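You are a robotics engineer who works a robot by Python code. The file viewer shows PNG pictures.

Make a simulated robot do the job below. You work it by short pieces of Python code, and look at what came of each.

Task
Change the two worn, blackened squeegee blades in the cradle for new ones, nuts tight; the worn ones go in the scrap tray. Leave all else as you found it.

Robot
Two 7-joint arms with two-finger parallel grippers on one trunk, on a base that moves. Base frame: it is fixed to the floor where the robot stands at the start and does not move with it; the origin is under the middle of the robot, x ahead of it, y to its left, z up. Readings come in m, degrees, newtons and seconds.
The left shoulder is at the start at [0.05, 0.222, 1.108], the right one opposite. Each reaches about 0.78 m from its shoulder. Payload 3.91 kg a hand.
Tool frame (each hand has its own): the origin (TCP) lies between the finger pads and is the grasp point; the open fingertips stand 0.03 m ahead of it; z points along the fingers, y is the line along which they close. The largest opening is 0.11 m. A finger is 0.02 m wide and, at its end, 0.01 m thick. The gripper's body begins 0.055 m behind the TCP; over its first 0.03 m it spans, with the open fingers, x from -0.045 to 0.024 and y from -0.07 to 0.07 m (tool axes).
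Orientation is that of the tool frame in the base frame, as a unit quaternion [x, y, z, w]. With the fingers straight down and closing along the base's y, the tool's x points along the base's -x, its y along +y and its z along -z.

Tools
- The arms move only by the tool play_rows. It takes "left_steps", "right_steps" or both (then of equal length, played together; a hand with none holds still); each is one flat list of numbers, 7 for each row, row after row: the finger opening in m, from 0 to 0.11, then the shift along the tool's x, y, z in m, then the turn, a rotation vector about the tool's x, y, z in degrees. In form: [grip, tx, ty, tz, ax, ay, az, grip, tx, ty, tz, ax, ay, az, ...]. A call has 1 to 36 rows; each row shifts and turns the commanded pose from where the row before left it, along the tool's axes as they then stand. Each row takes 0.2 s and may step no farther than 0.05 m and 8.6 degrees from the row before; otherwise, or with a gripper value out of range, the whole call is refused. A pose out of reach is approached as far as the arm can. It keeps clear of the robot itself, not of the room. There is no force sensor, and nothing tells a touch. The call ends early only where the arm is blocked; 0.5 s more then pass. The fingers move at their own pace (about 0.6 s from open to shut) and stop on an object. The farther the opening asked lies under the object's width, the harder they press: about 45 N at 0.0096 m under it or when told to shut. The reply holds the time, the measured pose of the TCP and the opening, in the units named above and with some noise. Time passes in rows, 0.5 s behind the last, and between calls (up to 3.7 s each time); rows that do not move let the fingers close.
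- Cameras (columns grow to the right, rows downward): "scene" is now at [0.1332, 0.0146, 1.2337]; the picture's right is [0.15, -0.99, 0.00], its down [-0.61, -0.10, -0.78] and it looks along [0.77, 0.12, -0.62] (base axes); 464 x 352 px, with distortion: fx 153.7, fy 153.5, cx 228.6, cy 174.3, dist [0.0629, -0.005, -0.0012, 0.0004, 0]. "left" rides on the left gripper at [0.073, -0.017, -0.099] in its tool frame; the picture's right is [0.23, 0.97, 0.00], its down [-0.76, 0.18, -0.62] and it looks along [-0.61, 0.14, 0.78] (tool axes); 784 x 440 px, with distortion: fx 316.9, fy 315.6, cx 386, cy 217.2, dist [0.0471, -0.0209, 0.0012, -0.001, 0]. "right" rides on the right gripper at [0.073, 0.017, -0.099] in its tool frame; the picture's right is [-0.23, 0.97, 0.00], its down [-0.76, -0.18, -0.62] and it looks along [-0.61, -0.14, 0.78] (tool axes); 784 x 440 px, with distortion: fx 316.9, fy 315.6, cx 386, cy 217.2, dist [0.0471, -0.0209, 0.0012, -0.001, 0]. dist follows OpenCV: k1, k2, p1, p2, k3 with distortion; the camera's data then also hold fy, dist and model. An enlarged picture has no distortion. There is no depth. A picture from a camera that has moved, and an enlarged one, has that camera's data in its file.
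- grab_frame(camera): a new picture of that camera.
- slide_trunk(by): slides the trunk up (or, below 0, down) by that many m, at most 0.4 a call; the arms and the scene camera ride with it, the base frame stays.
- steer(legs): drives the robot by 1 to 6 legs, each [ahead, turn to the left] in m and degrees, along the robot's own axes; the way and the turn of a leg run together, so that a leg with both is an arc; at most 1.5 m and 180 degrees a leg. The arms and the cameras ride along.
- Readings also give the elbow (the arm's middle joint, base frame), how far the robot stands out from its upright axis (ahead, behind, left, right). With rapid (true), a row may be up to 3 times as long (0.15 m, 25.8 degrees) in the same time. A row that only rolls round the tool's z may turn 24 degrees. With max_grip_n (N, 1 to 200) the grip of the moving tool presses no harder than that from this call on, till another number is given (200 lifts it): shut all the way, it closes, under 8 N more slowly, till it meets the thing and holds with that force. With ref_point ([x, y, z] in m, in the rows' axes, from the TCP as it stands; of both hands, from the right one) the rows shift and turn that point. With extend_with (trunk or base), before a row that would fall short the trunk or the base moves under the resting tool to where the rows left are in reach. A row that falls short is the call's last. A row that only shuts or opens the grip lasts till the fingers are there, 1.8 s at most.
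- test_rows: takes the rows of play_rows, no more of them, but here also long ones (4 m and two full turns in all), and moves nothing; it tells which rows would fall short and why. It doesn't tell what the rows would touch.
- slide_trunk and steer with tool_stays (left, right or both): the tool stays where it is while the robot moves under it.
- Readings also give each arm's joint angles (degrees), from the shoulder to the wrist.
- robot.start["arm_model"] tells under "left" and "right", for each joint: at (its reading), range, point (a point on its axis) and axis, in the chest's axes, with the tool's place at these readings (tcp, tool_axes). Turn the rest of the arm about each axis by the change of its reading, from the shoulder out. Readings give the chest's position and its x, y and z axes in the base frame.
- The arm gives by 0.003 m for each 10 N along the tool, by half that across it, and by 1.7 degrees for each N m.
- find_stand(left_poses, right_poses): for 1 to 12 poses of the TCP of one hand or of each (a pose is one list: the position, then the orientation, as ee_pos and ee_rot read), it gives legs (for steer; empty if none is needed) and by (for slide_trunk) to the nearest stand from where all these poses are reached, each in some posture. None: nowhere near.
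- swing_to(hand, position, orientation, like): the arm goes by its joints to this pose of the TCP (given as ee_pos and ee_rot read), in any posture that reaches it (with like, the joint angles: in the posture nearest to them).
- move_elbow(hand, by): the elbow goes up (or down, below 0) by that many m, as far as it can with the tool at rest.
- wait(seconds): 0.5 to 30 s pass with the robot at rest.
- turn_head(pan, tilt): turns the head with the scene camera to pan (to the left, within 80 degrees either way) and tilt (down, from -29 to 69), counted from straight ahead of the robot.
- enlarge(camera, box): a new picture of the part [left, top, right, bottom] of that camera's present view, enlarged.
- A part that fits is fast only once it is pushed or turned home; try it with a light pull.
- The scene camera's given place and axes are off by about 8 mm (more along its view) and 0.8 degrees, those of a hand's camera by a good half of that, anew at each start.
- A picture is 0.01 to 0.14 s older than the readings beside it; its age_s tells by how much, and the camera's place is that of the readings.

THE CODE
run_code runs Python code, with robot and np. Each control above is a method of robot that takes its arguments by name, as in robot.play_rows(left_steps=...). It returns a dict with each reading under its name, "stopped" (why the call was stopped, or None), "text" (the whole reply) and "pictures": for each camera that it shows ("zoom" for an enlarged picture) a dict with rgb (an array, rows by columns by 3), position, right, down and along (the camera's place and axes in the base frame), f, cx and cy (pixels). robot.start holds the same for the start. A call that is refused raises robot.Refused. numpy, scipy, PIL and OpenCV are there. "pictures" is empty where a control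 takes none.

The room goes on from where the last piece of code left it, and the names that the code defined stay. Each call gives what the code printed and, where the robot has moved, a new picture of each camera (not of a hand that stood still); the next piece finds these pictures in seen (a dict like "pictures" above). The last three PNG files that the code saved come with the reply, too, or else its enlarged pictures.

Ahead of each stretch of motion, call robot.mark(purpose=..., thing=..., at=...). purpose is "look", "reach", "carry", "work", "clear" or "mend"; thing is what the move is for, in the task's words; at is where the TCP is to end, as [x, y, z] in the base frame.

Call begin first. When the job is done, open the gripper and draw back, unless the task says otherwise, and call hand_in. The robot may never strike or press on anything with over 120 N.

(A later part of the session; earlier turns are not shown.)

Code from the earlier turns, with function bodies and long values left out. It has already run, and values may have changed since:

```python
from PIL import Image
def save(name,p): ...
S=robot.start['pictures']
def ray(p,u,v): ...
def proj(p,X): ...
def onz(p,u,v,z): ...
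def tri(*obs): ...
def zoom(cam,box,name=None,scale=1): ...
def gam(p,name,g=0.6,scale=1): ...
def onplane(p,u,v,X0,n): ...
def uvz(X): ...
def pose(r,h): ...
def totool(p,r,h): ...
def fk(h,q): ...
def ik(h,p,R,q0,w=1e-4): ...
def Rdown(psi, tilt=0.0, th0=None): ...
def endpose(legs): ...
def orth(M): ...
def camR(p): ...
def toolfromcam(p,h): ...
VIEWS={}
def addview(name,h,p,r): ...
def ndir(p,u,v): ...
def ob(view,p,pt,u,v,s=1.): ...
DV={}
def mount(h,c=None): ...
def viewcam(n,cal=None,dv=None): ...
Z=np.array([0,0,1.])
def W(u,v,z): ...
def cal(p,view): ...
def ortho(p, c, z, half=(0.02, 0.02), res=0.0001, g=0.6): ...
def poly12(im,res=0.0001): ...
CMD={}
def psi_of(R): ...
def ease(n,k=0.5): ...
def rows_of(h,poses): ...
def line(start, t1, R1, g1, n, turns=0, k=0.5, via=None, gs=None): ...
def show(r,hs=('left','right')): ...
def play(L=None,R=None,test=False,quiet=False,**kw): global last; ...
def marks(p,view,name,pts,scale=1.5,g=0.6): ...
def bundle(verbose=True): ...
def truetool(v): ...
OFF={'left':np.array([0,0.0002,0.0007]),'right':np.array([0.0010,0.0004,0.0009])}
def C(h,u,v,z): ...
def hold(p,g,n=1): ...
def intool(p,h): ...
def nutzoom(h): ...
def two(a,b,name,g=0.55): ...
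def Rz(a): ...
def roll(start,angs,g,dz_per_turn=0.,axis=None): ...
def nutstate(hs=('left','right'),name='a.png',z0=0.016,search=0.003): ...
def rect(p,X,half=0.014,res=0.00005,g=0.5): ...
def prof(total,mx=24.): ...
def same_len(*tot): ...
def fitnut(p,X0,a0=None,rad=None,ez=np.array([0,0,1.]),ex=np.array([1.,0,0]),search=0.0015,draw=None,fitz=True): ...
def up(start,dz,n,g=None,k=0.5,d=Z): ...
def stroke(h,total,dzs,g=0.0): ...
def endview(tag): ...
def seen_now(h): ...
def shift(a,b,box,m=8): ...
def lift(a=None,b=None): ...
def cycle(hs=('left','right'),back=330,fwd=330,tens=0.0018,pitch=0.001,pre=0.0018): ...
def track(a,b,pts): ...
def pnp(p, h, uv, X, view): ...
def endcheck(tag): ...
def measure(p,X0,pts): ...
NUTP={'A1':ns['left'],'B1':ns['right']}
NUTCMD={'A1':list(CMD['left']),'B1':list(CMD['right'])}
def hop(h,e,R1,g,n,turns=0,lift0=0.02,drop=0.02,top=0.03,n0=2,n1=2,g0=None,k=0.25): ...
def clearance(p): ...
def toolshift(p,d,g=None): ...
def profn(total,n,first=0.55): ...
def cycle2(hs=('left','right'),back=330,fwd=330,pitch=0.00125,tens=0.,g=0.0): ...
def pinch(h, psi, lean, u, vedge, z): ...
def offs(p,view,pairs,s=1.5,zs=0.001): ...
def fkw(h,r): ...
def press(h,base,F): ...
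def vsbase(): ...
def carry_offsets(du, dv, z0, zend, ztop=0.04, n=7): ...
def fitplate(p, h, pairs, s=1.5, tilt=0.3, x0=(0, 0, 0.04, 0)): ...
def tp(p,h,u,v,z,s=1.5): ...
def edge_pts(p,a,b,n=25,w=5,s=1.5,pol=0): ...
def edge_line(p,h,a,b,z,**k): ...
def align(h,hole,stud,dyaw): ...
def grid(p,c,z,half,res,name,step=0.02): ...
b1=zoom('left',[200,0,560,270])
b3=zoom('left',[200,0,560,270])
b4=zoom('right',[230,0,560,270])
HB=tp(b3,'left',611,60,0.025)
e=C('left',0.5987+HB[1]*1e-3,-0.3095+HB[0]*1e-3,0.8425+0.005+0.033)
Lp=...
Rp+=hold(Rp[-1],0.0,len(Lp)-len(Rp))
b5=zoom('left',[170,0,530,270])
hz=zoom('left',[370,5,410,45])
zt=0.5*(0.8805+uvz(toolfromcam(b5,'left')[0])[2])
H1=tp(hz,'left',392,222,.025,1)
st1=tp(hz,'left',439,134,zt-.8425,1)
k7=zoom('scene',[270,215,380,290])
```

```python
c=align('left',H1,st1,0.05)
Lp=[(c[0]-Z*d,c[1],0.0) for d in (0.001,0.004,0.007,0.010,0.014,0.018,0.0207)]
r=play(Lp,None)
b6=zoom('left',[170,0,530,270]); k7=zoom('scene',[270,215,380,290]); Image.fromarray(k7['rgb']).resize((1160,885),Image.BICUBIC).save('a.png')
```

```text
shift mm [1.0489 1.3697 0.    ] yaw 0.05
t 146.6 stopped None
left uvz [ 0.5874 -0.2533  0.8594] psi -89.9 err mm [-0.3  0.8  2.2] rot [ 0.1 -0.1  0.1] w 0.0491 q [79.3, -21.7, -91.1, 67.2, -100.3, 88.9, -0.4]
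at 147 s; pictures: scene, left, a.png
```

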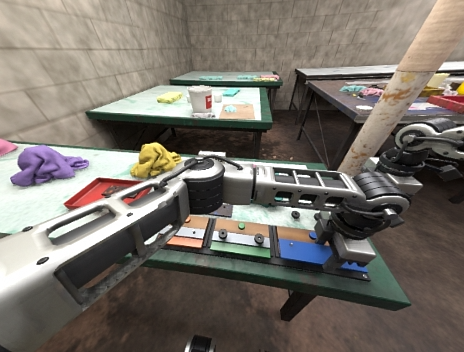

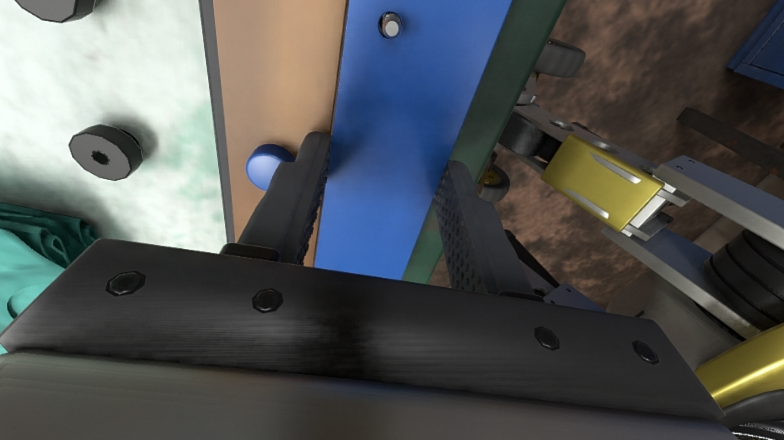

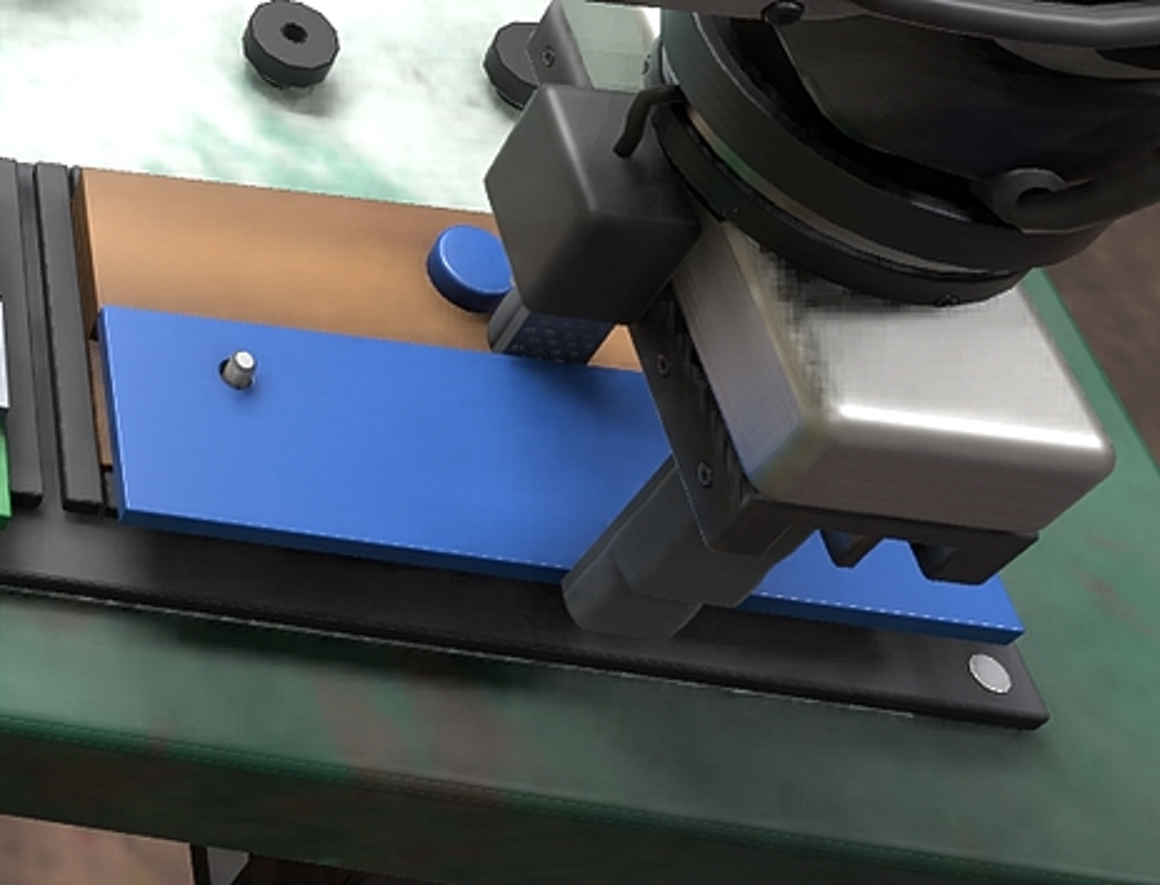

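```python
robot.mark(purpose='clear',thing='new blue blade',at=(CMD['left'][0]+Z*0.03).tolist())
r=play(hold(CMD['left'],0.054),None)
k7=zoom('scene',[270,215,380,290]); Image.fromarray(k7['rgb']).resize((1160,885),Image.BICUBIC).save('a.png')
k8=zoom('right',[490,100,760,280],'b.png',1.3)
```

```text
t 147.2 stopped None
left uvz [ 0.5871 -0.2534  0.8594] psi -89.9 err mm [-0.6  0.8  2.2] rot [ 0.1 -0.2  0.1] w 0.0543 q [79.4, -21.6, -91.2, 67.4, -100.4, 88.8, -0.3]
at 147 s; pictures: scene, left, a.png, b.png
```

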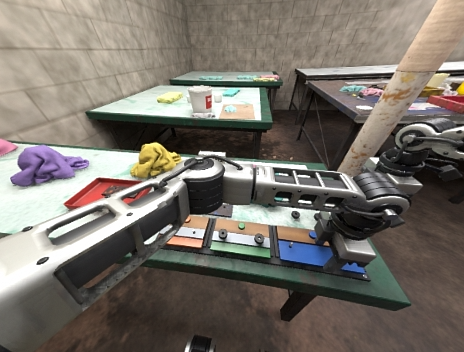

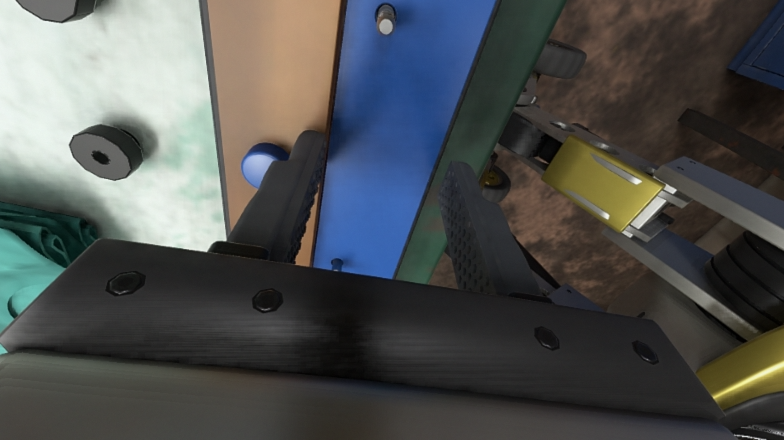

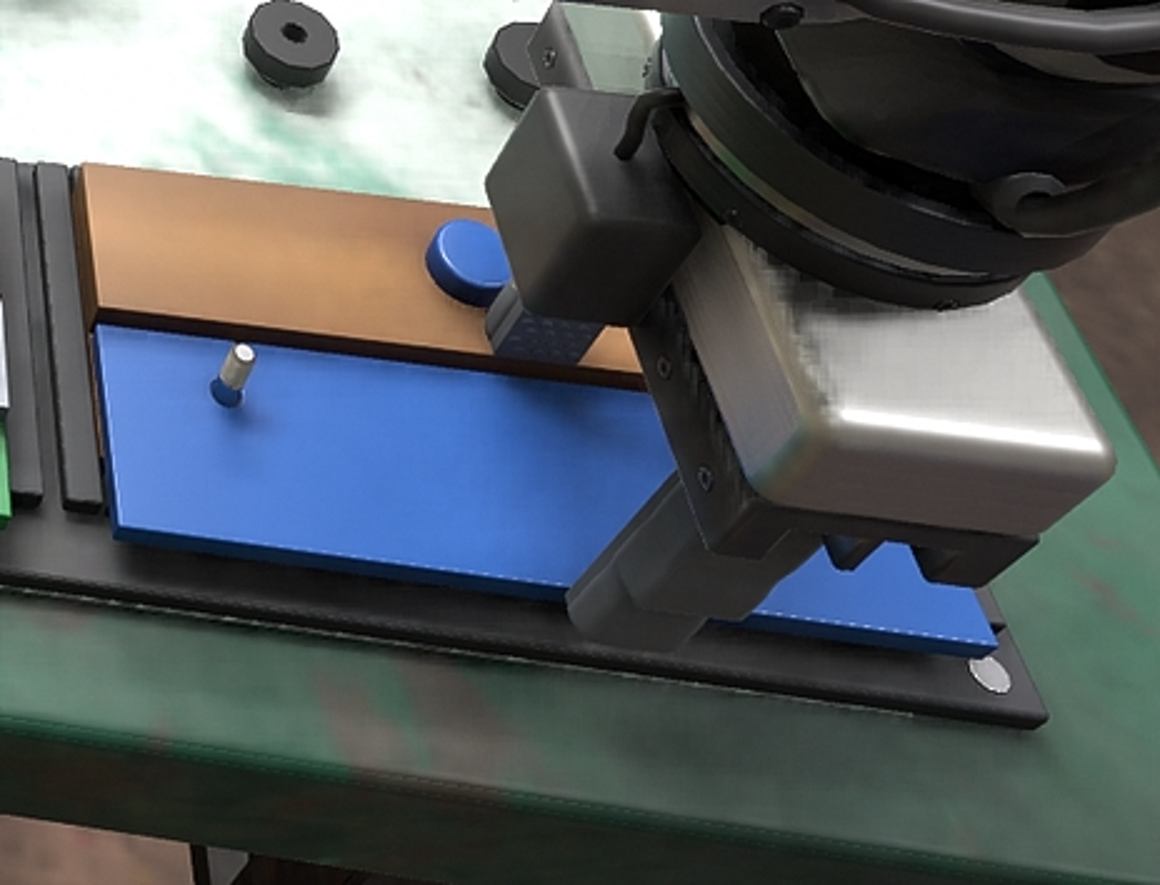

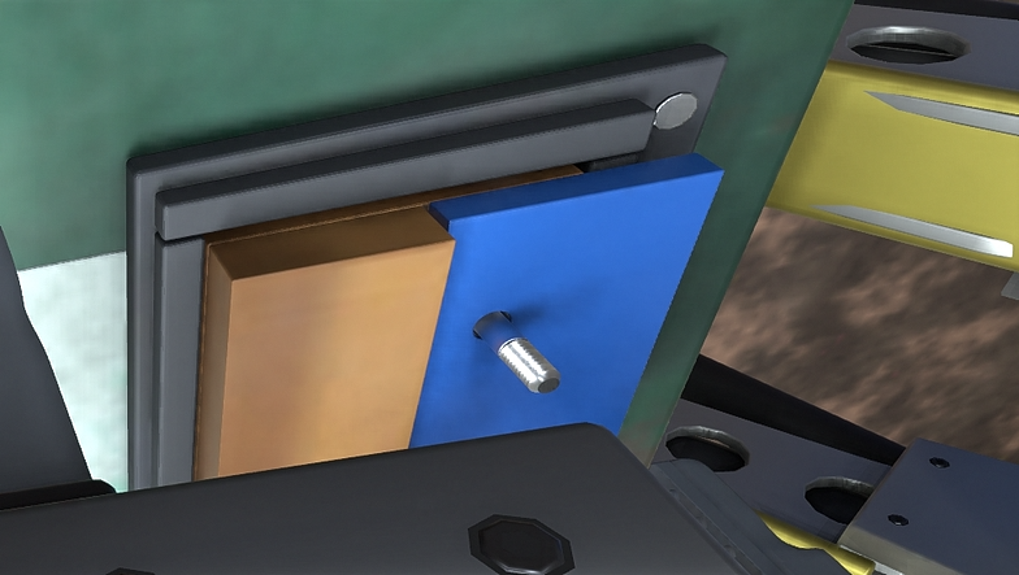

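```python
HC=tp(b4,'right',516,171,0.0245); print(HC); edge_line(b4,'right',(367,0),(488,370),.0245,w=3); edge_line(b4,'right',(580,0),(644,340),.0245,w=3)
OFF['left']=np.array([-0.001,0.0,0.0028]); OFF['right']=np.array([0.0006,-0.0006,0.0018])
robot.mark(purpose='carry',thing='long clamp strip',at=W(0.5995,-0.265,0.8595).tolist())
Lp=hop('left',C('left',0.7112,0.086,0.848),Rdown(270),0.058,11,lift0=0.03,drop=0.016,top=0.015,n1=2)
e=C('right',0.5995+HC[1]*1e-3,-0.3097+HC[0]*1e-3,0.8425+0.005+0.0325)
Rp=hold(CMD['right'],0.0,6)+hop('right',e,Rdown(-90),0.0,8,n0=0,drop=0.008,top=0.003,n1=1)
print([round(np.linalg.norm(a[0]-b[0]),2) for a,b in zip(Lp,Rp)]); print([tuple((uvz(q[0])-[0,0,.0272]).round(3).tolist()) for q in Lp])
play(Lp,Rp,test=True); r=play(Lp,Rp,rapid=True)
d1=zoom('left',[200,0,560,270]); d2=zoom('right',[230,0,560,270]); hz=zoom('right',[346,51,386,91]); gam(hz,'c.png',0.7)
for p,n in ((d1,'a.png'),(d2,'b.png')): Image.fromarray((255*(p['rgb']/255.)**0.7).astype(np.uint8)).resize((1176,664),Image.BICUBIC).save(n)
```

```text
[44.7585 -0.0956 24.5   ]
  edge y0 -14.18 angle 0.41 (x 18..68) rms 0.06
  edge y0 13.68 angle -0.18 (x 17..61) rms 0.04
[np.float64(0.21), np.float64(0.21), np.float64(0.21), np.float64(0.22), np.float64(0.24), np.float64(0.27), np.float64(0.3), np.float64(0.33), np.float64(0.35), np.float64(0.37), np.float64(0.37), np.float64(0.38), np.float64(0.37), np.float64(0.37), np.float64(0.37)]
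[(0.588, -0.254, 0.845), (0.588, -0.254, 0.86), (0.59, -0.249, 0.863), (0.596, -0.231, 0.866), (0.607, -0.201, 0.868), (0.622, -0.159, 0.869), (0.64, -0.11, 0.869), (0.659, -0.058, 0.867), (0.677, -0.009, 0.863), (0.693, 0.033, 0.857), (0.704, 0.063, 0.85), (0.71, 0.081, 0.842), (0.712, 0.086, 0.834), (0.712, 0.086, 0.824), (0.712, 0.086, 0.818)]
every row is in reach
t 150.6 stopped None
left uvz [0.7127 0.0852 0.8465] psi -89.9 err mm [ 0.5 -0.8  1.3] rot [-0.  -0.2  0.1] w 0.0581 q [77.7, 36.3, -87.1, 95.1, -100.4, 86.5, -30.7]
right uvz [ 0.5994 -0.2644  0.8802] psi -90.1 err mm [ 0.6 -0.   2. ] rot [ 0.   0.  -0.1] w 0.0271 q [105.4, 54.6, -116.5, 125.4, -90.6, 73.6, 158.6]
at 151 s; pictures: scene, right, left, c.png, a.png, b.png
```

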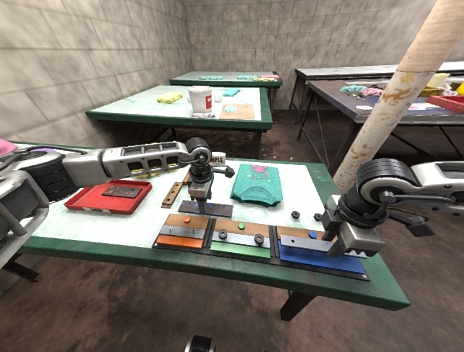

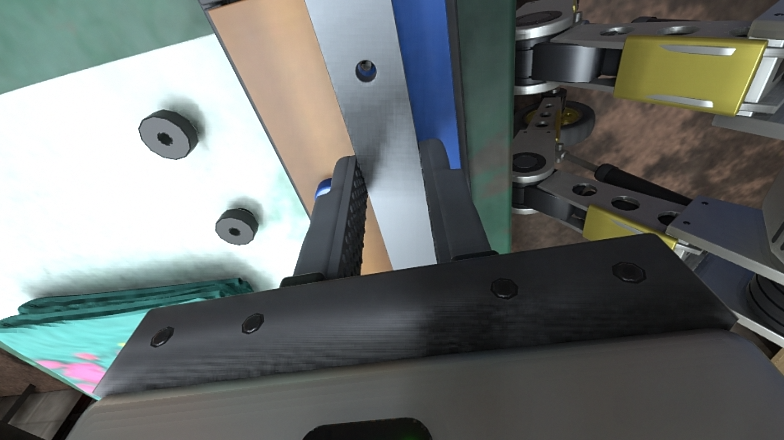

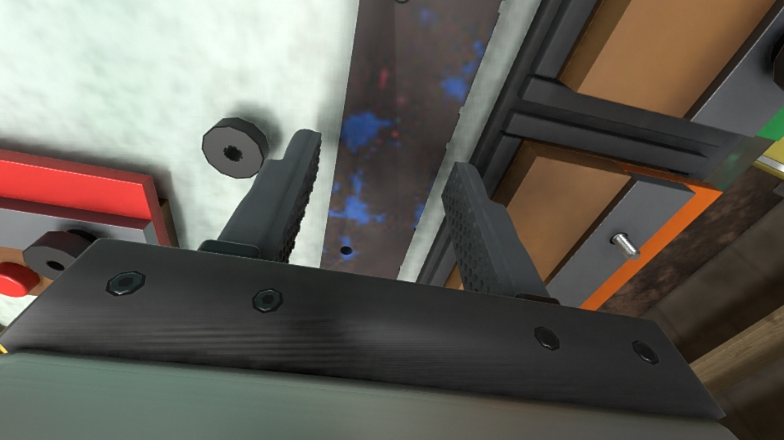

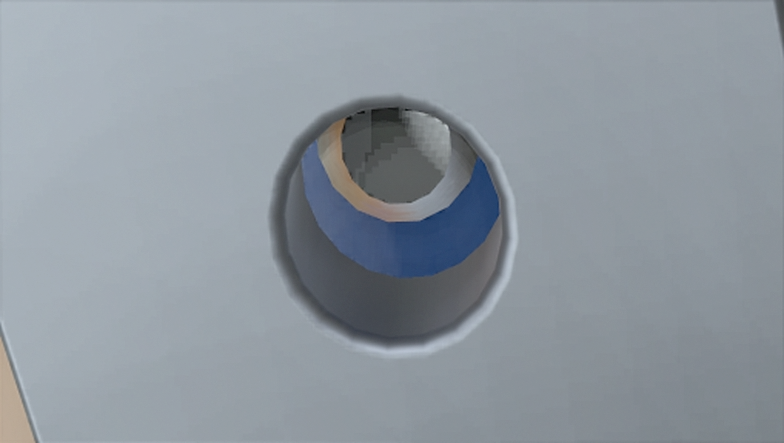

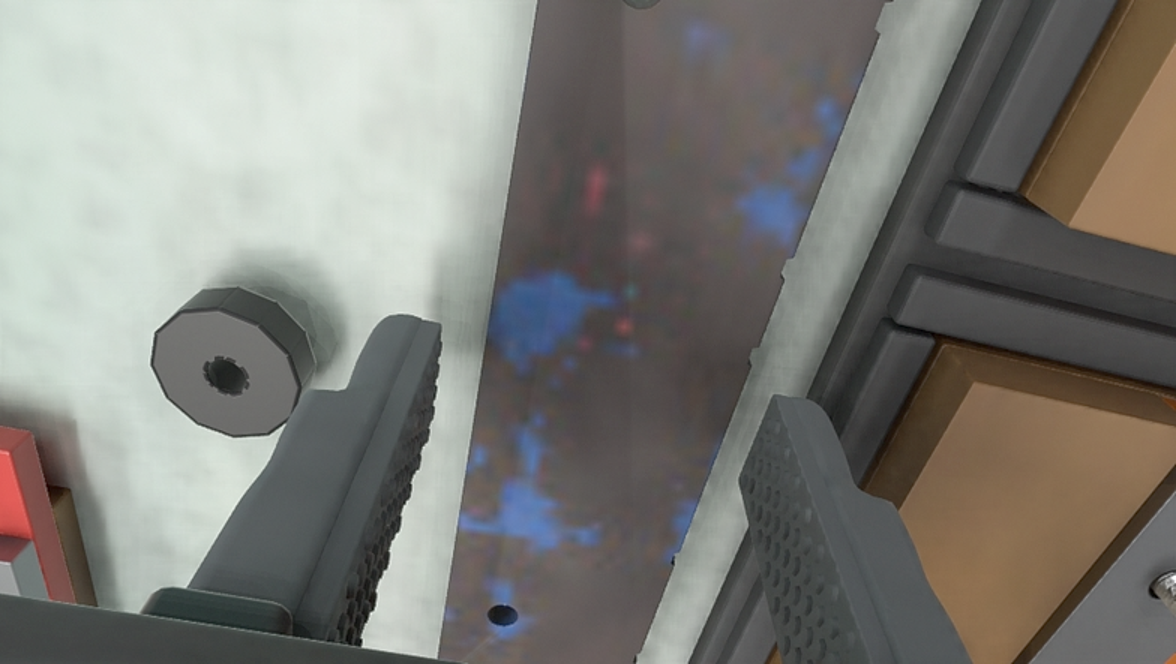

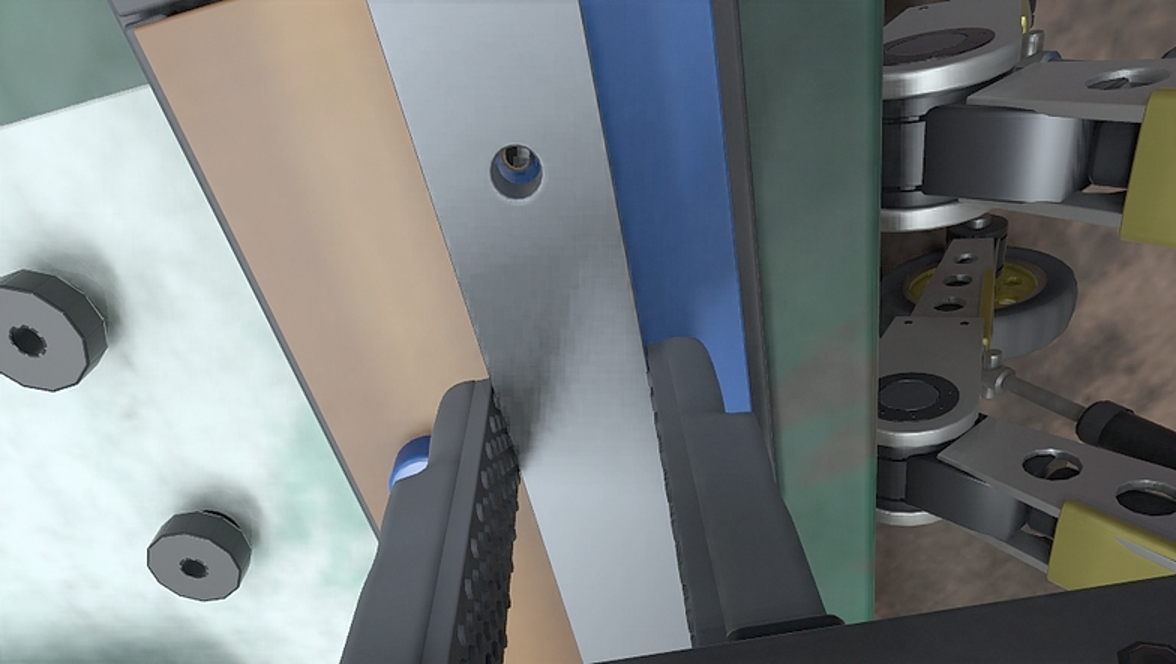

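```python
zt=0.5*(0.8802+uvz(toolfromcam(d2,'right')[0])[2]); print(zt)
H1=tp(hz,'right',394,226,.0245,1); st1=tp(hz,'right',396,145,zt-.8425,1); print(H1,st1)
w_=edge_line(d2,'right',(135,28),(380,530),zt-.8286,w=2); r_=edge_line(d2,'right',(709,0),(751,410),zt-.8223,w=3)
for a,b in [((367,0),(488,370)),((520,480),(582,660)),((580,0),(644,340))]: edge_line(d2,'right',a,b,.0245,w=2)
zl=0.5*(0.8465+uvz(toolfromcam(d1,'left')[0])[2])-0.8075; print('left depth',zl)
g1=edge_line(d1,'left',(537,0),(438,655),zl,w=3); g2=edge_line(d1,'left',(880,30),(637,655),zl,w=3); g3=edge_line(d1,'left',(982,0),(808,398),zl+0.005,w=4); print(tp(d1,'left',503,615,zl))
```

```text
0.8804454123353245
[44.4431 -0.0134 24.5   ] [43.9253 -0.7896 37.9454]
  edge y0 -58.94 angle -0.13 (x -27..70) rms 0.04
  edge y0 35.04 angle -0.49 (x -20..53) rms 0.16
  edge y0 -14.16 angle 0.39 (x 18..68) rms 0.05
  edge y0 -13.79 angle -0.26 (x -60..-12) rms 0.02
  edge y0 13.76 angle -0.21 (x 17..61) rms 0.00
left depth 0.039099805369624874
  edge y0 -22.74 angle 0.24 (x -71..53) rms 0.02
  edge y0 26.79 angle 0.19 (x -61..61) rms 0.05
  edge y0 41.23 angle 0.02 (x 8..69) rms 0.04
[-65.4372  -9.0243  39.0998]
at 151 s; pictures: none, as the robot has not moved
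```

```python
c=align('right',H1,st1,0.08)
Rp=[(c[0]-Z*d,c[1],0.0) for d in (0.001,0.004,0.007,0.010,0.014,0.018,0.0212)]; Rp+=hold(Rp[-1],0.0)
cl=CMD['left']; el=toolshift(cl,[0,0.0015,zl-0.0245]); Lp=hold(cl,0.058,3)+line(cl,el[0],cl[1]@Rz(0.2),0.057,4,via=[toolshift(cl,[0,0.0015,0.004])[0]]); Lp+=hold(Lp[-1],0.0)
r=play(Lp,Rp)
k7=zoom('scene',[270,215,380,290]); Image.fromarray(k7['rgb']).resize((1160,885),Image.BICUBIC).save('a.png')
```

```text
shift mm [-0.5178 -0.8382  0.    ] yaw 0.08
t 153.4 stopped None
left uvz [0.71   0.0865 0.8327] psi -90.3 err mm [-0.7  0.5  2.1] rot [-0.1 -0.1 -0.1] w 0.0489 q [76.3, 36.5, -87.8, 95.1, -101.6, 85.0, -31.2]
right uvz [ 0.5998 -0.2642  0.8594] psi -90.1 err mm [ 0.2 -0.4  2.4] rot [0. 0. 0.] w 0.0271 q [102.5, 53.8, -117.6, 124.5, -93.8, 71.5, 159.2]
at 153 s; pictures: scene, right, left, a.png
```

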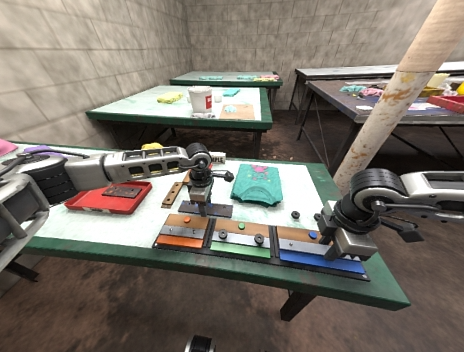

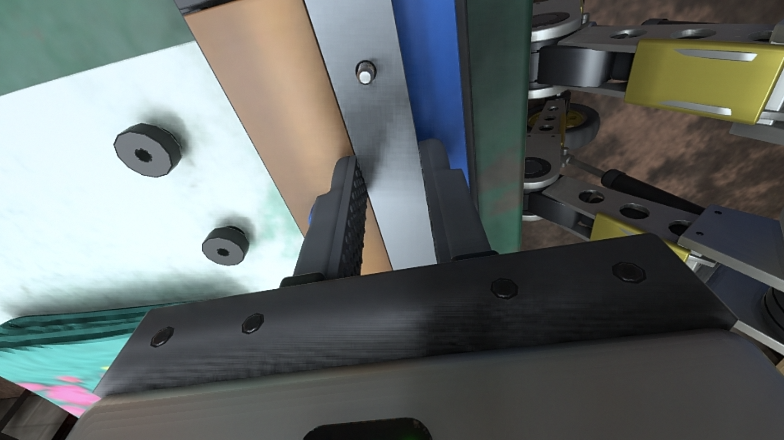

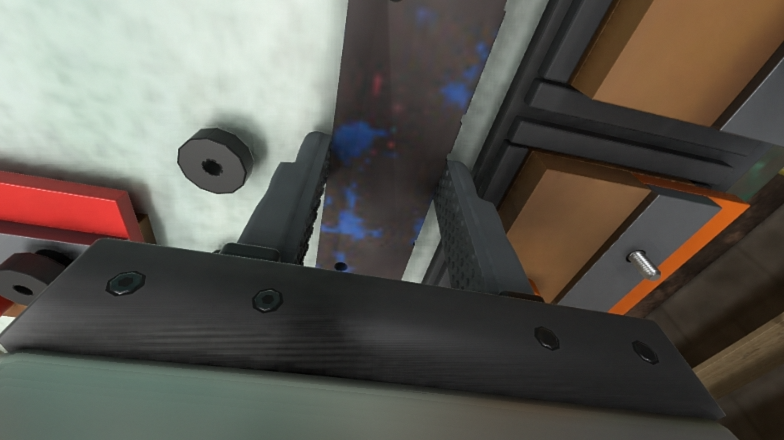

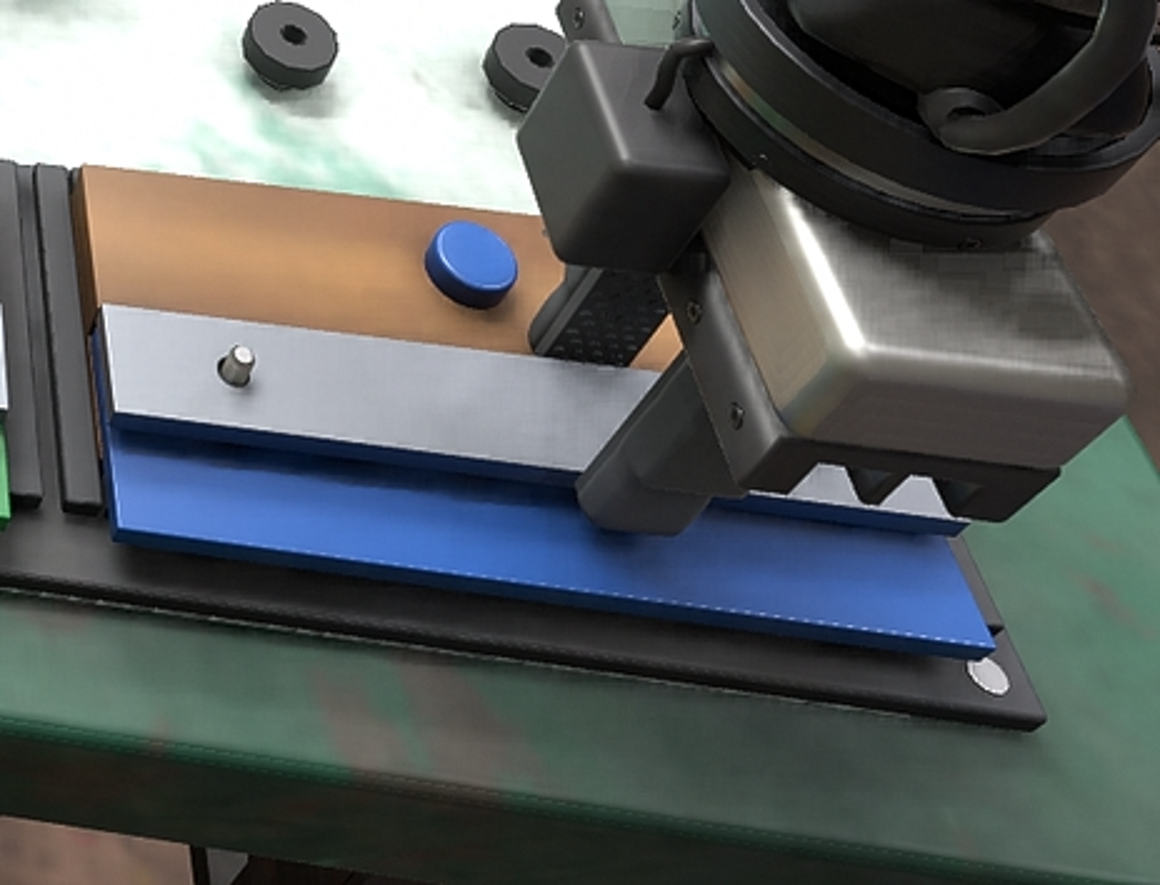

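```python
t_,R_=toolfromcam(b1,'left'); VIEWS['tmp']=('left',t_,R_); DV.pop('tmp',None); q=cal(S['left'],'tmp'); VIEWS.pop('tmp')
print('worn A corners',uvz(onz(q,640,170,0.811)),uvz(onz(q,719,190,0.811)),'tray rim front',uvz(onz(q,560,65,0.825)),uvz(onz(q,497,190,0.825)))
for n in NUTP: print(n,uvz(NUTP[n][2]),(psi_of(NUTCMD[n][1])-NUTP[n][1])%30,uvz(NUTP[n][2]-NUTCMD[n][0]-NUTCMD[n][1]@NUTP[n][0])*1e3)
robot.mark(purpose='carry',thing='worn long blade to the scrap tray',at=W(0.6945,0.448,0.842).tolist())
OFF['left']=np.array([-0.0002,0.0008,0.0028]); OFF['right']=np.array([0.0006,-0.001,0.002])
def nutpose(n): return uvz(NUTP[n][2]),(psi_of(NUTCMD[n][1])-NUTP[n][1])%30
X,a=nutpose('B1')
Lp=hold(CMD['left'],0.0)+hop('left',C('left',0.695,0.448,0.860),Rdown(270),0.0,12,lift0=0.035,drop=0.012,top=0.015,n1=2)
sv=list(CMD['right']); CMD['right'][2]=0.034
Rp=hold(CMD['right'],0.034)+hop('right',C('right',X[0],X[1],0.8325),Rdown(90+a),0.038,12,turns=1,lift0=0.025,drop=0.022,top=0.012,n1=2)
CMD['right']=sv
print(np.array(rows_of('right',Rp)).reshape(-1,7)[:,6].sum(),[tuple((uvz(q[0])-[0,0,.028]).round(3).tolist()) for q in Rp]); print([tuple((uvz(q[0])-[0,0,.0297]).round(3).tolist()) for q in Lp])
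play(Lp,Rp,test=True);
```

```text
worn A corners [0.7225 0.3659 0.811 ] [0.7693 0.3647 0.811 ] tray rim front [0.6508 0.4014 0.825 ] [0.6528 0.3476 0.825 ]
A1 [0.7804 0.1638 0.8157] 18.445120387890285 [ 0.6027 -0.7486  1.4423]
B1 [ 0.7201 -0.2205  0.8164] 27.05390708211648 [ 0.4045 -1.3969  1.7588]
A2 [0.7782 0.0947 0.8164] 17.563926435408803 [-1.0556  0.0874  2.0039]
B2 [ 0.721  -0.2898  0.8162] 4.533898769782667 [ 1.227  -0.9349  2.6641]
-207.13390708211645 [(0.6, -0.264, 0.829), (0.6, -0.264, 0.841), (0.6, -0.264, 0.854), (0.601, -0.263, 0.856), (0.606, -0.261, 0.858), (0.615, -0.258, 0.86), (0.628, -0.253, 0.861), (0.643, -0.248, 0.861), (0.66, -0.242, 0.859), (0.676, -0.236, 0.857), (0.691, -0.23, 0.852), (0.704, -0.225, 0.847), (0.713, -0.222, 0.84), (0.718, -0.22, 0.832), (0.719, -0.22, 0.824), (0.719, -0.22, 0.81), (0.719, -0.22, 0.802)]
[(0.711, 0.086, 0.801), (0.711, 0.086, 0.818), (0.711, 0.086, 0.836), (0.71, 0.091, 0.839), (0.71, 0.106, 0.843), (0.709, 0.133, 0.846), (0.707, 0.171, 0.848), (0.705, 0.217, 0.85), (0.703, 0.267, 0.85), (0.701, 0.317, 0.85), (0.699, 0.362, 0.849), (0.697, 0.4, 0.847), (0.696, 0.427, 0.845), (0.695, 0.442, 0.842), (0.695, 0.447, 0.84), (0.695, 0.447, 0.832), (0.695, 0.447, 0.828)]
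every row is in reach
at 153 s; pictures: scene
```

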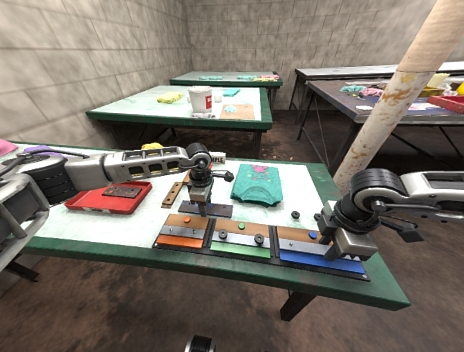

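```python
r=play(Lp,Rp,rapid=True); ns=nutstate(('right',),z0=0.0165)
d3=zoom('left',[130,0,700,300]); Image.fromarray((255*(d3['rgb']/255.)**0.7).astype(np.uint8)).resize((1176,664),Image.BICUBIC).save('b.png')
k9=zoom('scene',[55,170,160,225],'c.png',2.2)
```

```text
t 157.5 stopped None
left uvz [0.6943 0.4486 0.8618] psi -90.0 err mm [-0.9  1.4  4.6] rot [ 0.2 -0.  -0. ] w 0.0489 q [75.1, 72.7, -81.4, 75.2, -92.9, 83.4, -87.2]
right uvz [ 0.7195 -0.2183  0.8332] psi 117.1 err mm [0.  1.2 2.7] rot [-0.2 -0.1  0.1] w 0.0382 q [92.6, 34.6, -110.1, 92.5, -88.7, 71.4, -60.1]
right nut in tool mm [-0.9  -0.07 16.65] ang 0.0 score 82.0 world [ 0.7198 -0.2197  0.8156] | cam err [-0.2  0.1  0.8] [-0.09 -0.13  0.03]
at 158 s; pictures: scene, right, left, a.png, b.png, c.png
```

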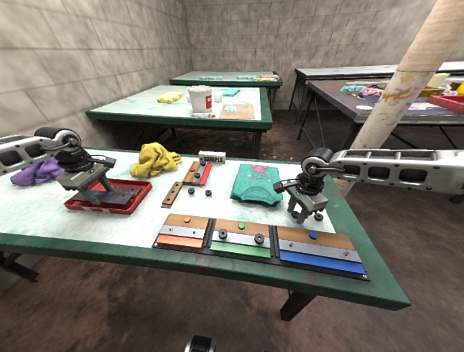

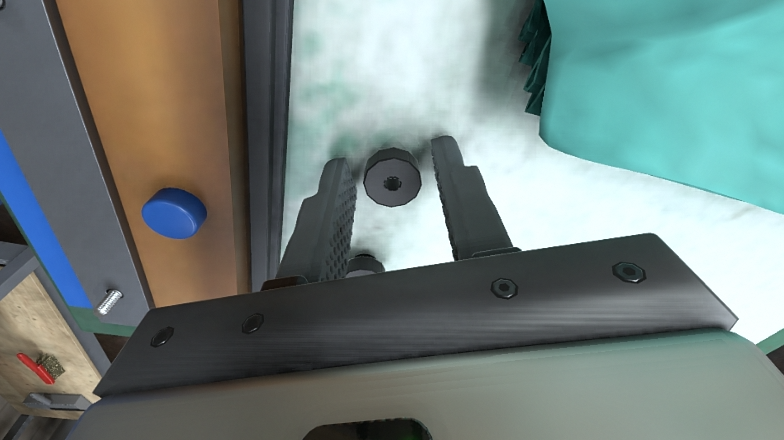

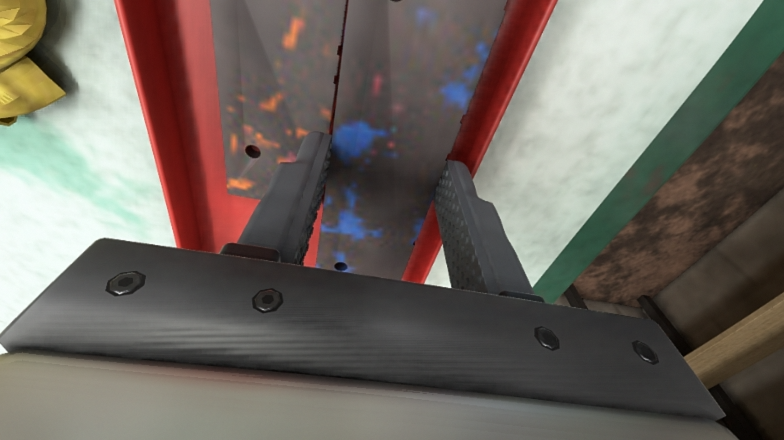

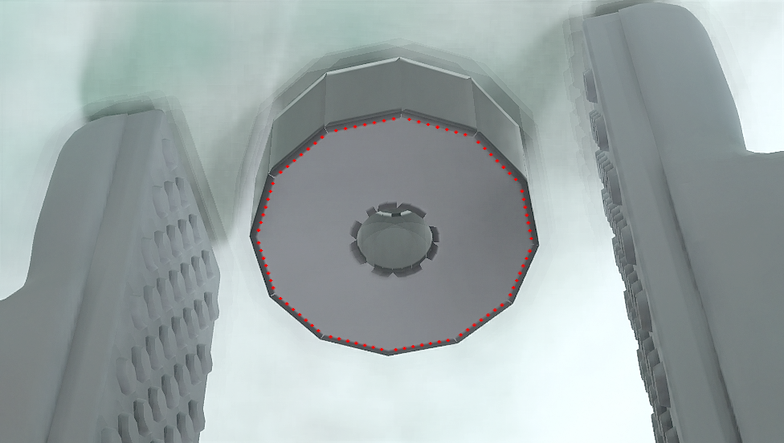

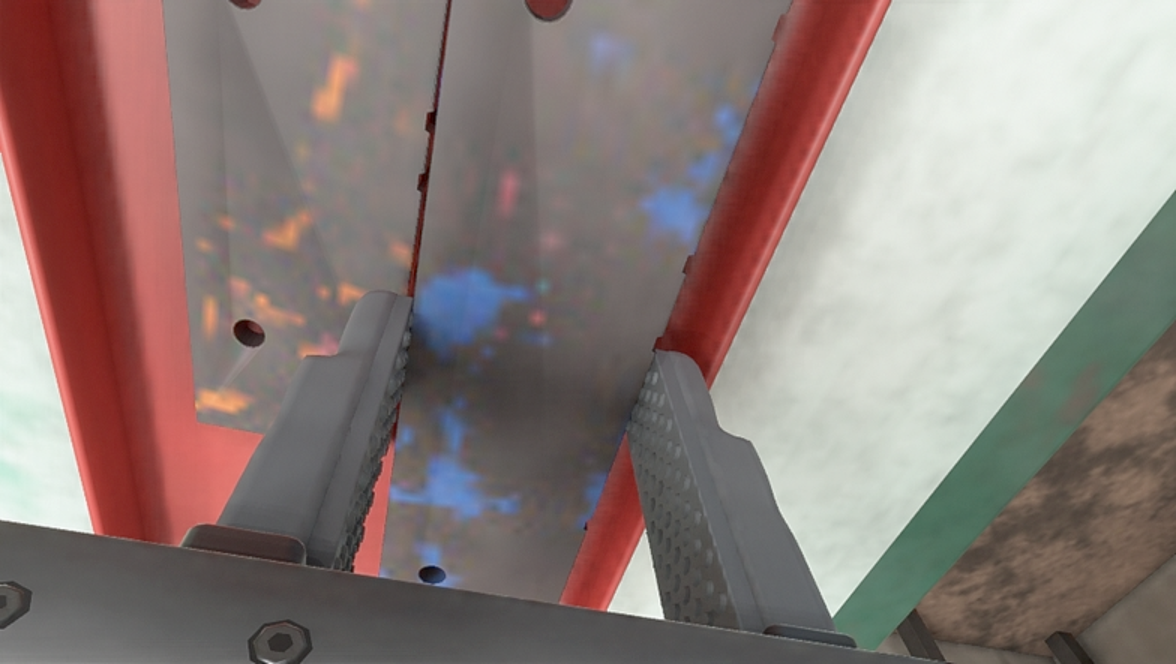

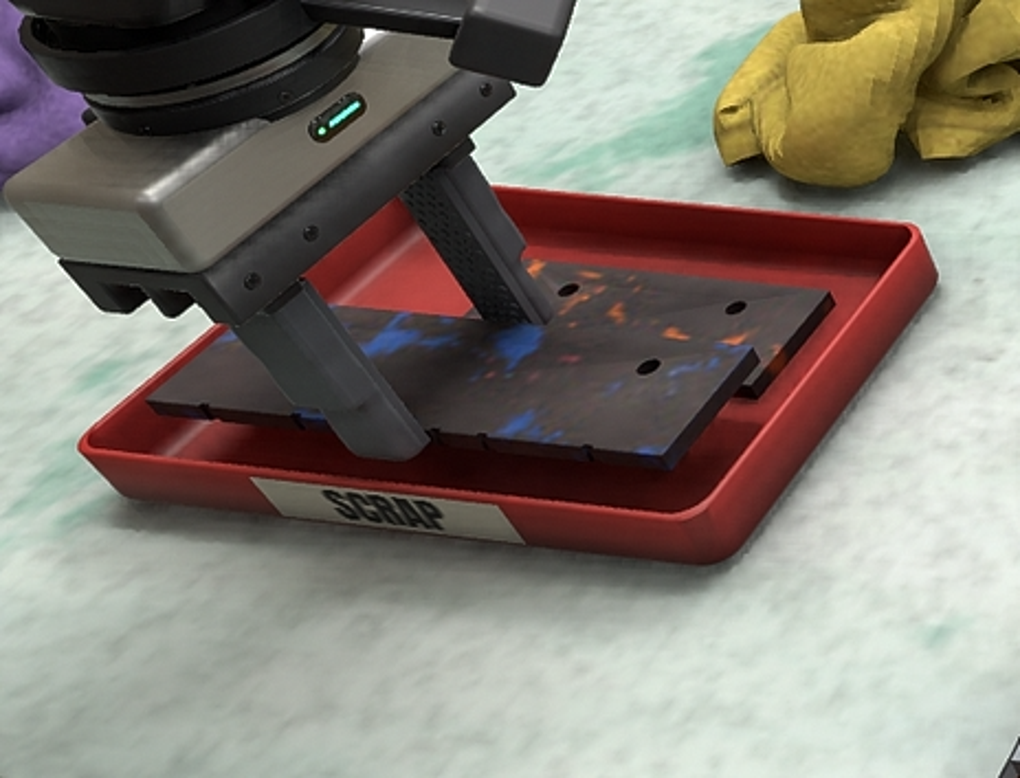

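```python
zt=0.5*(0.8618+uvz(toolfromcam(d3,'left')[0])[2]); print(zt)
xa=fitplate(d3,'left',[((-0.035,-0.011),(249,333)),((-0.0645,-0.0247),(197,421)),((0.035,-0.011),(245,-10))],x0=(0.01,-0.05,0.05,0),tilt=0.05)
print('A front',tp(d3,'left',446,0,zt-.811),tp(d3,'left',410,280,zt-.811),'rim outer',tp(d3,'left',891,0,zt-.824),tp(d3,'left',712,385,zt-.824),'B edges',tp(d3,'left',450,5,.0245),tp(d3,'left',790,5,.0245))
```

```text
0.8609641685316707
plate origin mm [ 16.11 -53.19  51.61] yaw 1.05 tilt [ 0. -0.] resid 0.6
A front [ 58.075  -28.0593  49.9642] [  4.4916 -28.1879  49.9642] rim outer [75.4595 43.6699 36.9642] [ 0.6956 43.9548 36.9642] B edges [ 59.7245 -25.3265  24.5   ] [71.0542 23.7893 24.5   ]
at 158 s; pictures: none, as the robot has not moved
```

```python
cl=CMD['left']; el=toolshift(cl,[0,0.0006,0.0203]); Lp=line(cl,el[0],cl[1],0.0,3); Lp+=hold(Lp[-1],0.0)+hold(Lp[-1],0.054)
r=play(Lp,None,quiet=True)
X,a=nutpose('A1'); OFF['left']=np.array([0.0003,-0.0004,0.0022])
robot.mark(purpose='reach',thing='first nuts on the table',at=W(X[0],X[1],0.8325).tolist())
Lp=hop('left',C('left',X[0],X[1],0.8325),Rdown(330+a),0.036,9,lift0=0.035,drop=0.03,top=0.012,n1=3)
print(np.array(rows_of('left',Lp)).reshape(-1,7)[:,6].sum(),[tuple((uvz(q[0])-[0,0,.028]).round(3).tolist()) for q in Lp])
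play(Lp,None,test=True); r=play(Lp,None,rapid=True); ns=nutstate(z0=0.0165)
k9=zoom('scene',[55,170,160,225],'c.png',2.2)
```

```text
-78.44512038789028 [(0.695, 0.447, 0.826), (0.695, 0.447, 0.844), (0.697, 0.44, 0.847), (0.703, 0.418, 0.85), (0.715, 0.381, 0.851), (0.729, 0.332, 0.852), (0.745, 0.279, 0.851), (0.76, 0.231, 0.848), (0.771, 0.193, 0.844), (0.778, 0.171, 0.838), (0.78, 0.164, 0.832), (0.78, 0.164, 0.819), (0.78, 0.164, 0.808), (0.78, 0.164, 0.802)]
every row is in reach
t 162.1 stopped None
left uvz [0.7798 0.1643 0.8333] psi -11.5 err mm [-0.3  0.1  3. ] rot [ 0.1 -0.   0. ] w 0.0362 q [76.0, 37.4, -84.2, 75.7, -100.2, 84.6, 27.0]
left nut in tool mm [-0.04  0.02 16.33] ang -0.2 score 77.0 world [0.7805 0.1636 0.8165] | cam err [ 1.2 -1.2  2. ] [ 0.05 -0.14  0.05]
right nut in tool mm [-0.52  0.14 16.35] ang 0.0 score 79.0 world [ 0.7197 -0.2197  0.8156] | cam err [-0.2 -0.3  0.6] [-0.09 -0.15 -0.04]
at 162 s; pictures: scene, left, a.png, c.png
```

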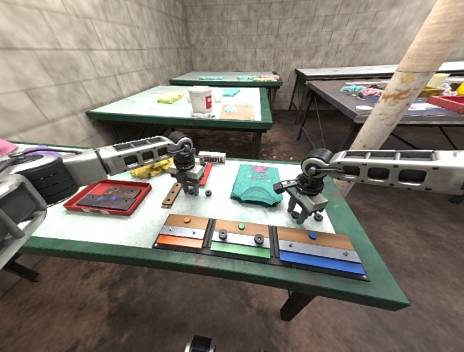

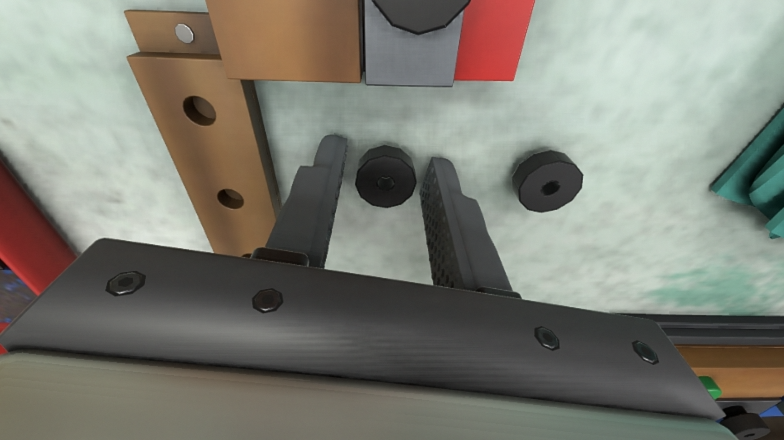

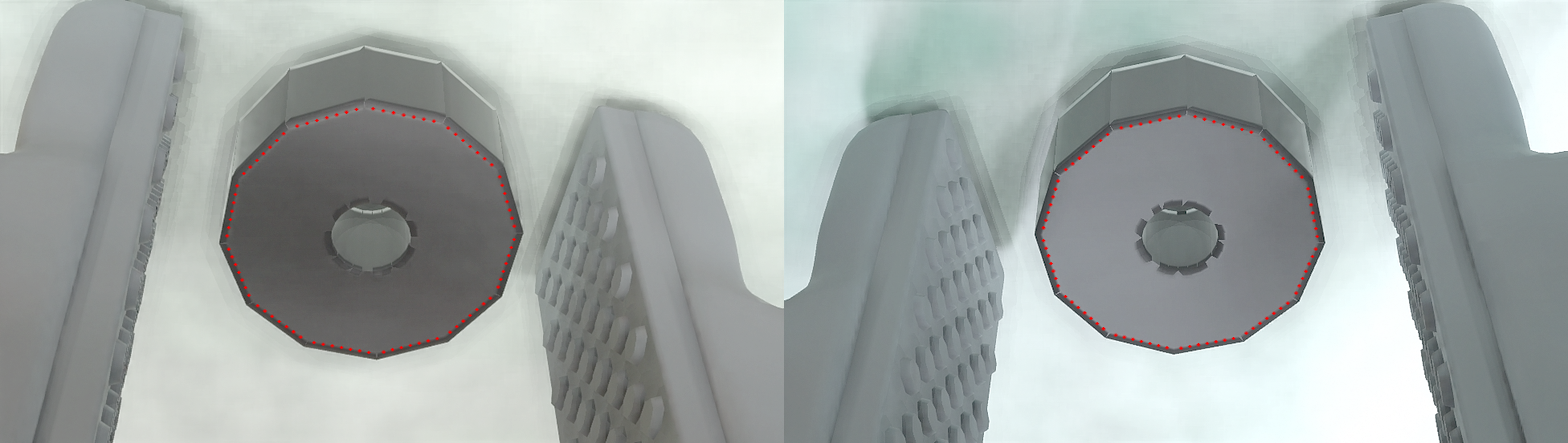

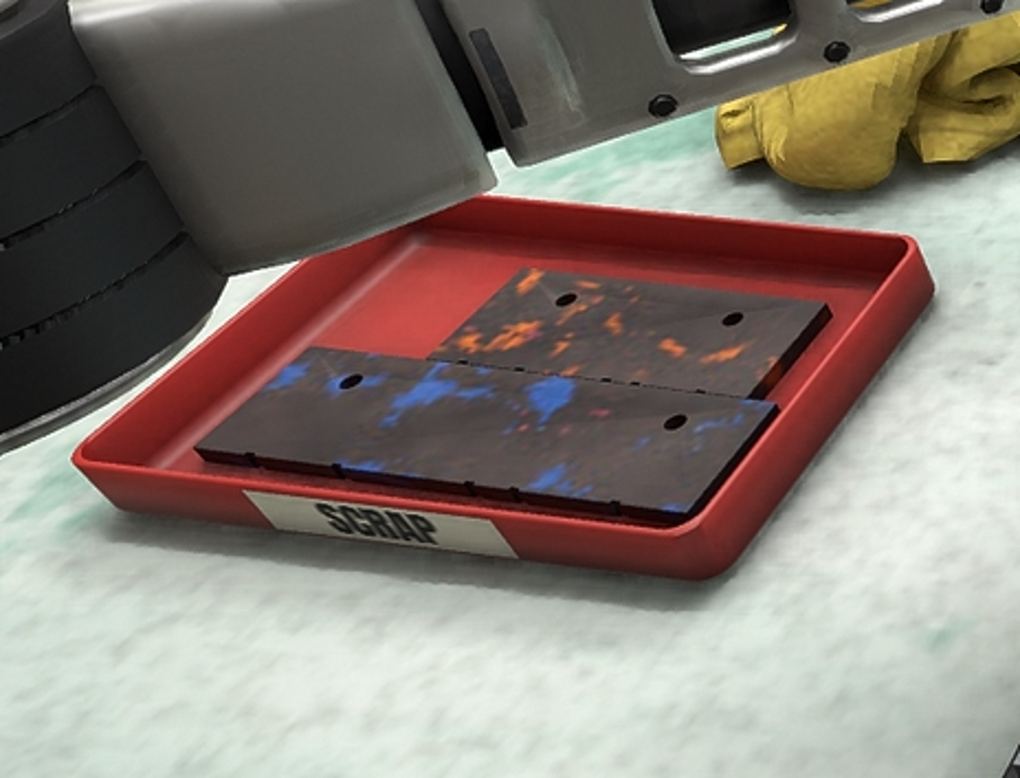

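```python
STUD={'A1':(0.5988,0.1600),'A2':(0.5990,0.0900),'B1':(0.5995,-0.1797),'B2':(0.5995,-0.3097)}
r=play(hold(CMD['left'],0.0),hold(CMD['right'],0.0),quiet=True)
robot.mark(purpose='carry',thing='first nuts onto their studs',at=W(*STUD['A1'],0.868).tolist())
OFF['left']=np.array([-0.0002,0.0006,0.0027]); OFF['right']=np.array([0.0003,-0.0008,0.0019])
Lp=hop('left',C('left',*STUD['A1'],0.8935),Rdown(99),0.0,9,lift0=0.035,drop=0.0,top=0.008,n1=0)
Rp=hop('right',C('right',*STUD['B1'],0.8935),Rdown(247),0.0,9,lift0=0.035,drop=0.0,top=0.008,n1=0)
for h,p in (('left',Lp),('right',Rp)): print(np.array(rows_of(h,p)).reshape(-1,7)[:,6].sum(),[tuple((uvz(q[0])-[0,0,.030]).round(3).tolist()) for q in p])
play(Lp,Rp,test=True); r=play(Lp,Rp,rapid=True); ns=nutstate(z0=0.0165)
def studzoom(h): return zoom(h,[350,105,425,165] if h=='left' else [355,105,430,165])
s1,s2=studzoom('left'),studzoom('right'); two(s1,s2,'b.png',0.6)
```

```text
-110.55487961210973 [(0.78, 0.164, 0.818), (0.78, 0.164, 0.835), (0.776, 0.164, 0.844), (0.762, 0.164, 0.851), (0.738, 0.163, 0.858), (0.706, 0.162, 0.862), (0.673, 0.161, 0.865), (0.642, 0.161, 0.865), (0.618, 0.16, 0.864), (0.603, 0.16, 0.863), (0.599, 0.159, 0.861)]
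-129.94609291788356 [(0.719, -0.22, 0.818), (0.719, -0.22, 0.836), (0.717, -0.219, 0.844), (0.707, -0.215, 0.852), (0.691, -0.21, 0.858), (0.671, -0.203, 0.863), (0.648, -0.195, 0.865), (0.627, -0.188, 0.866), (0.612, -0.183, 0.865), (0.602, -0.18, 0.864), (0.599, -0.179, 0.862)]
every row is in reach
t 165.4 stopped None
left uvz [0.598  0.1589 0.8941] psi 98.9 err mm [-1.  -0.5  3.3] rot [ 0.2  0.1 -0.1] w 0.0237 q [73.7, 60.5, -77.2, 126.8, -97.2, 93.8, 164.4]
right uvz [ 0.5996 -0.1804  0.895 ] psi -113.0 err mm [ 0.4 -1.5  3.4] rot [-0.  -0.2  0. ] w 0.0239 q [99.5, 39.3, -105.7, 122.1, -88.9, 77.9, -165.7]
left nut in tool mm [ 0.08 -0.07 16.22] ang -0.1 score 71.0 world [0.5974 0.1586 0.8773] | cam err [-1.9 -1.4  2. ] [ 0.27  0.07 -0.08]
right nut in tool mm [-0.86 -0.22 16.71] ang -0.6 score 72.0 world [ 0.6002 -0.1804  0.8778] | cam err [ 0.6 -2.9  2.4] [-0.08  0.04  0.  ]
at 165 s; pictures: scene, right, left, a.png, b.png
```

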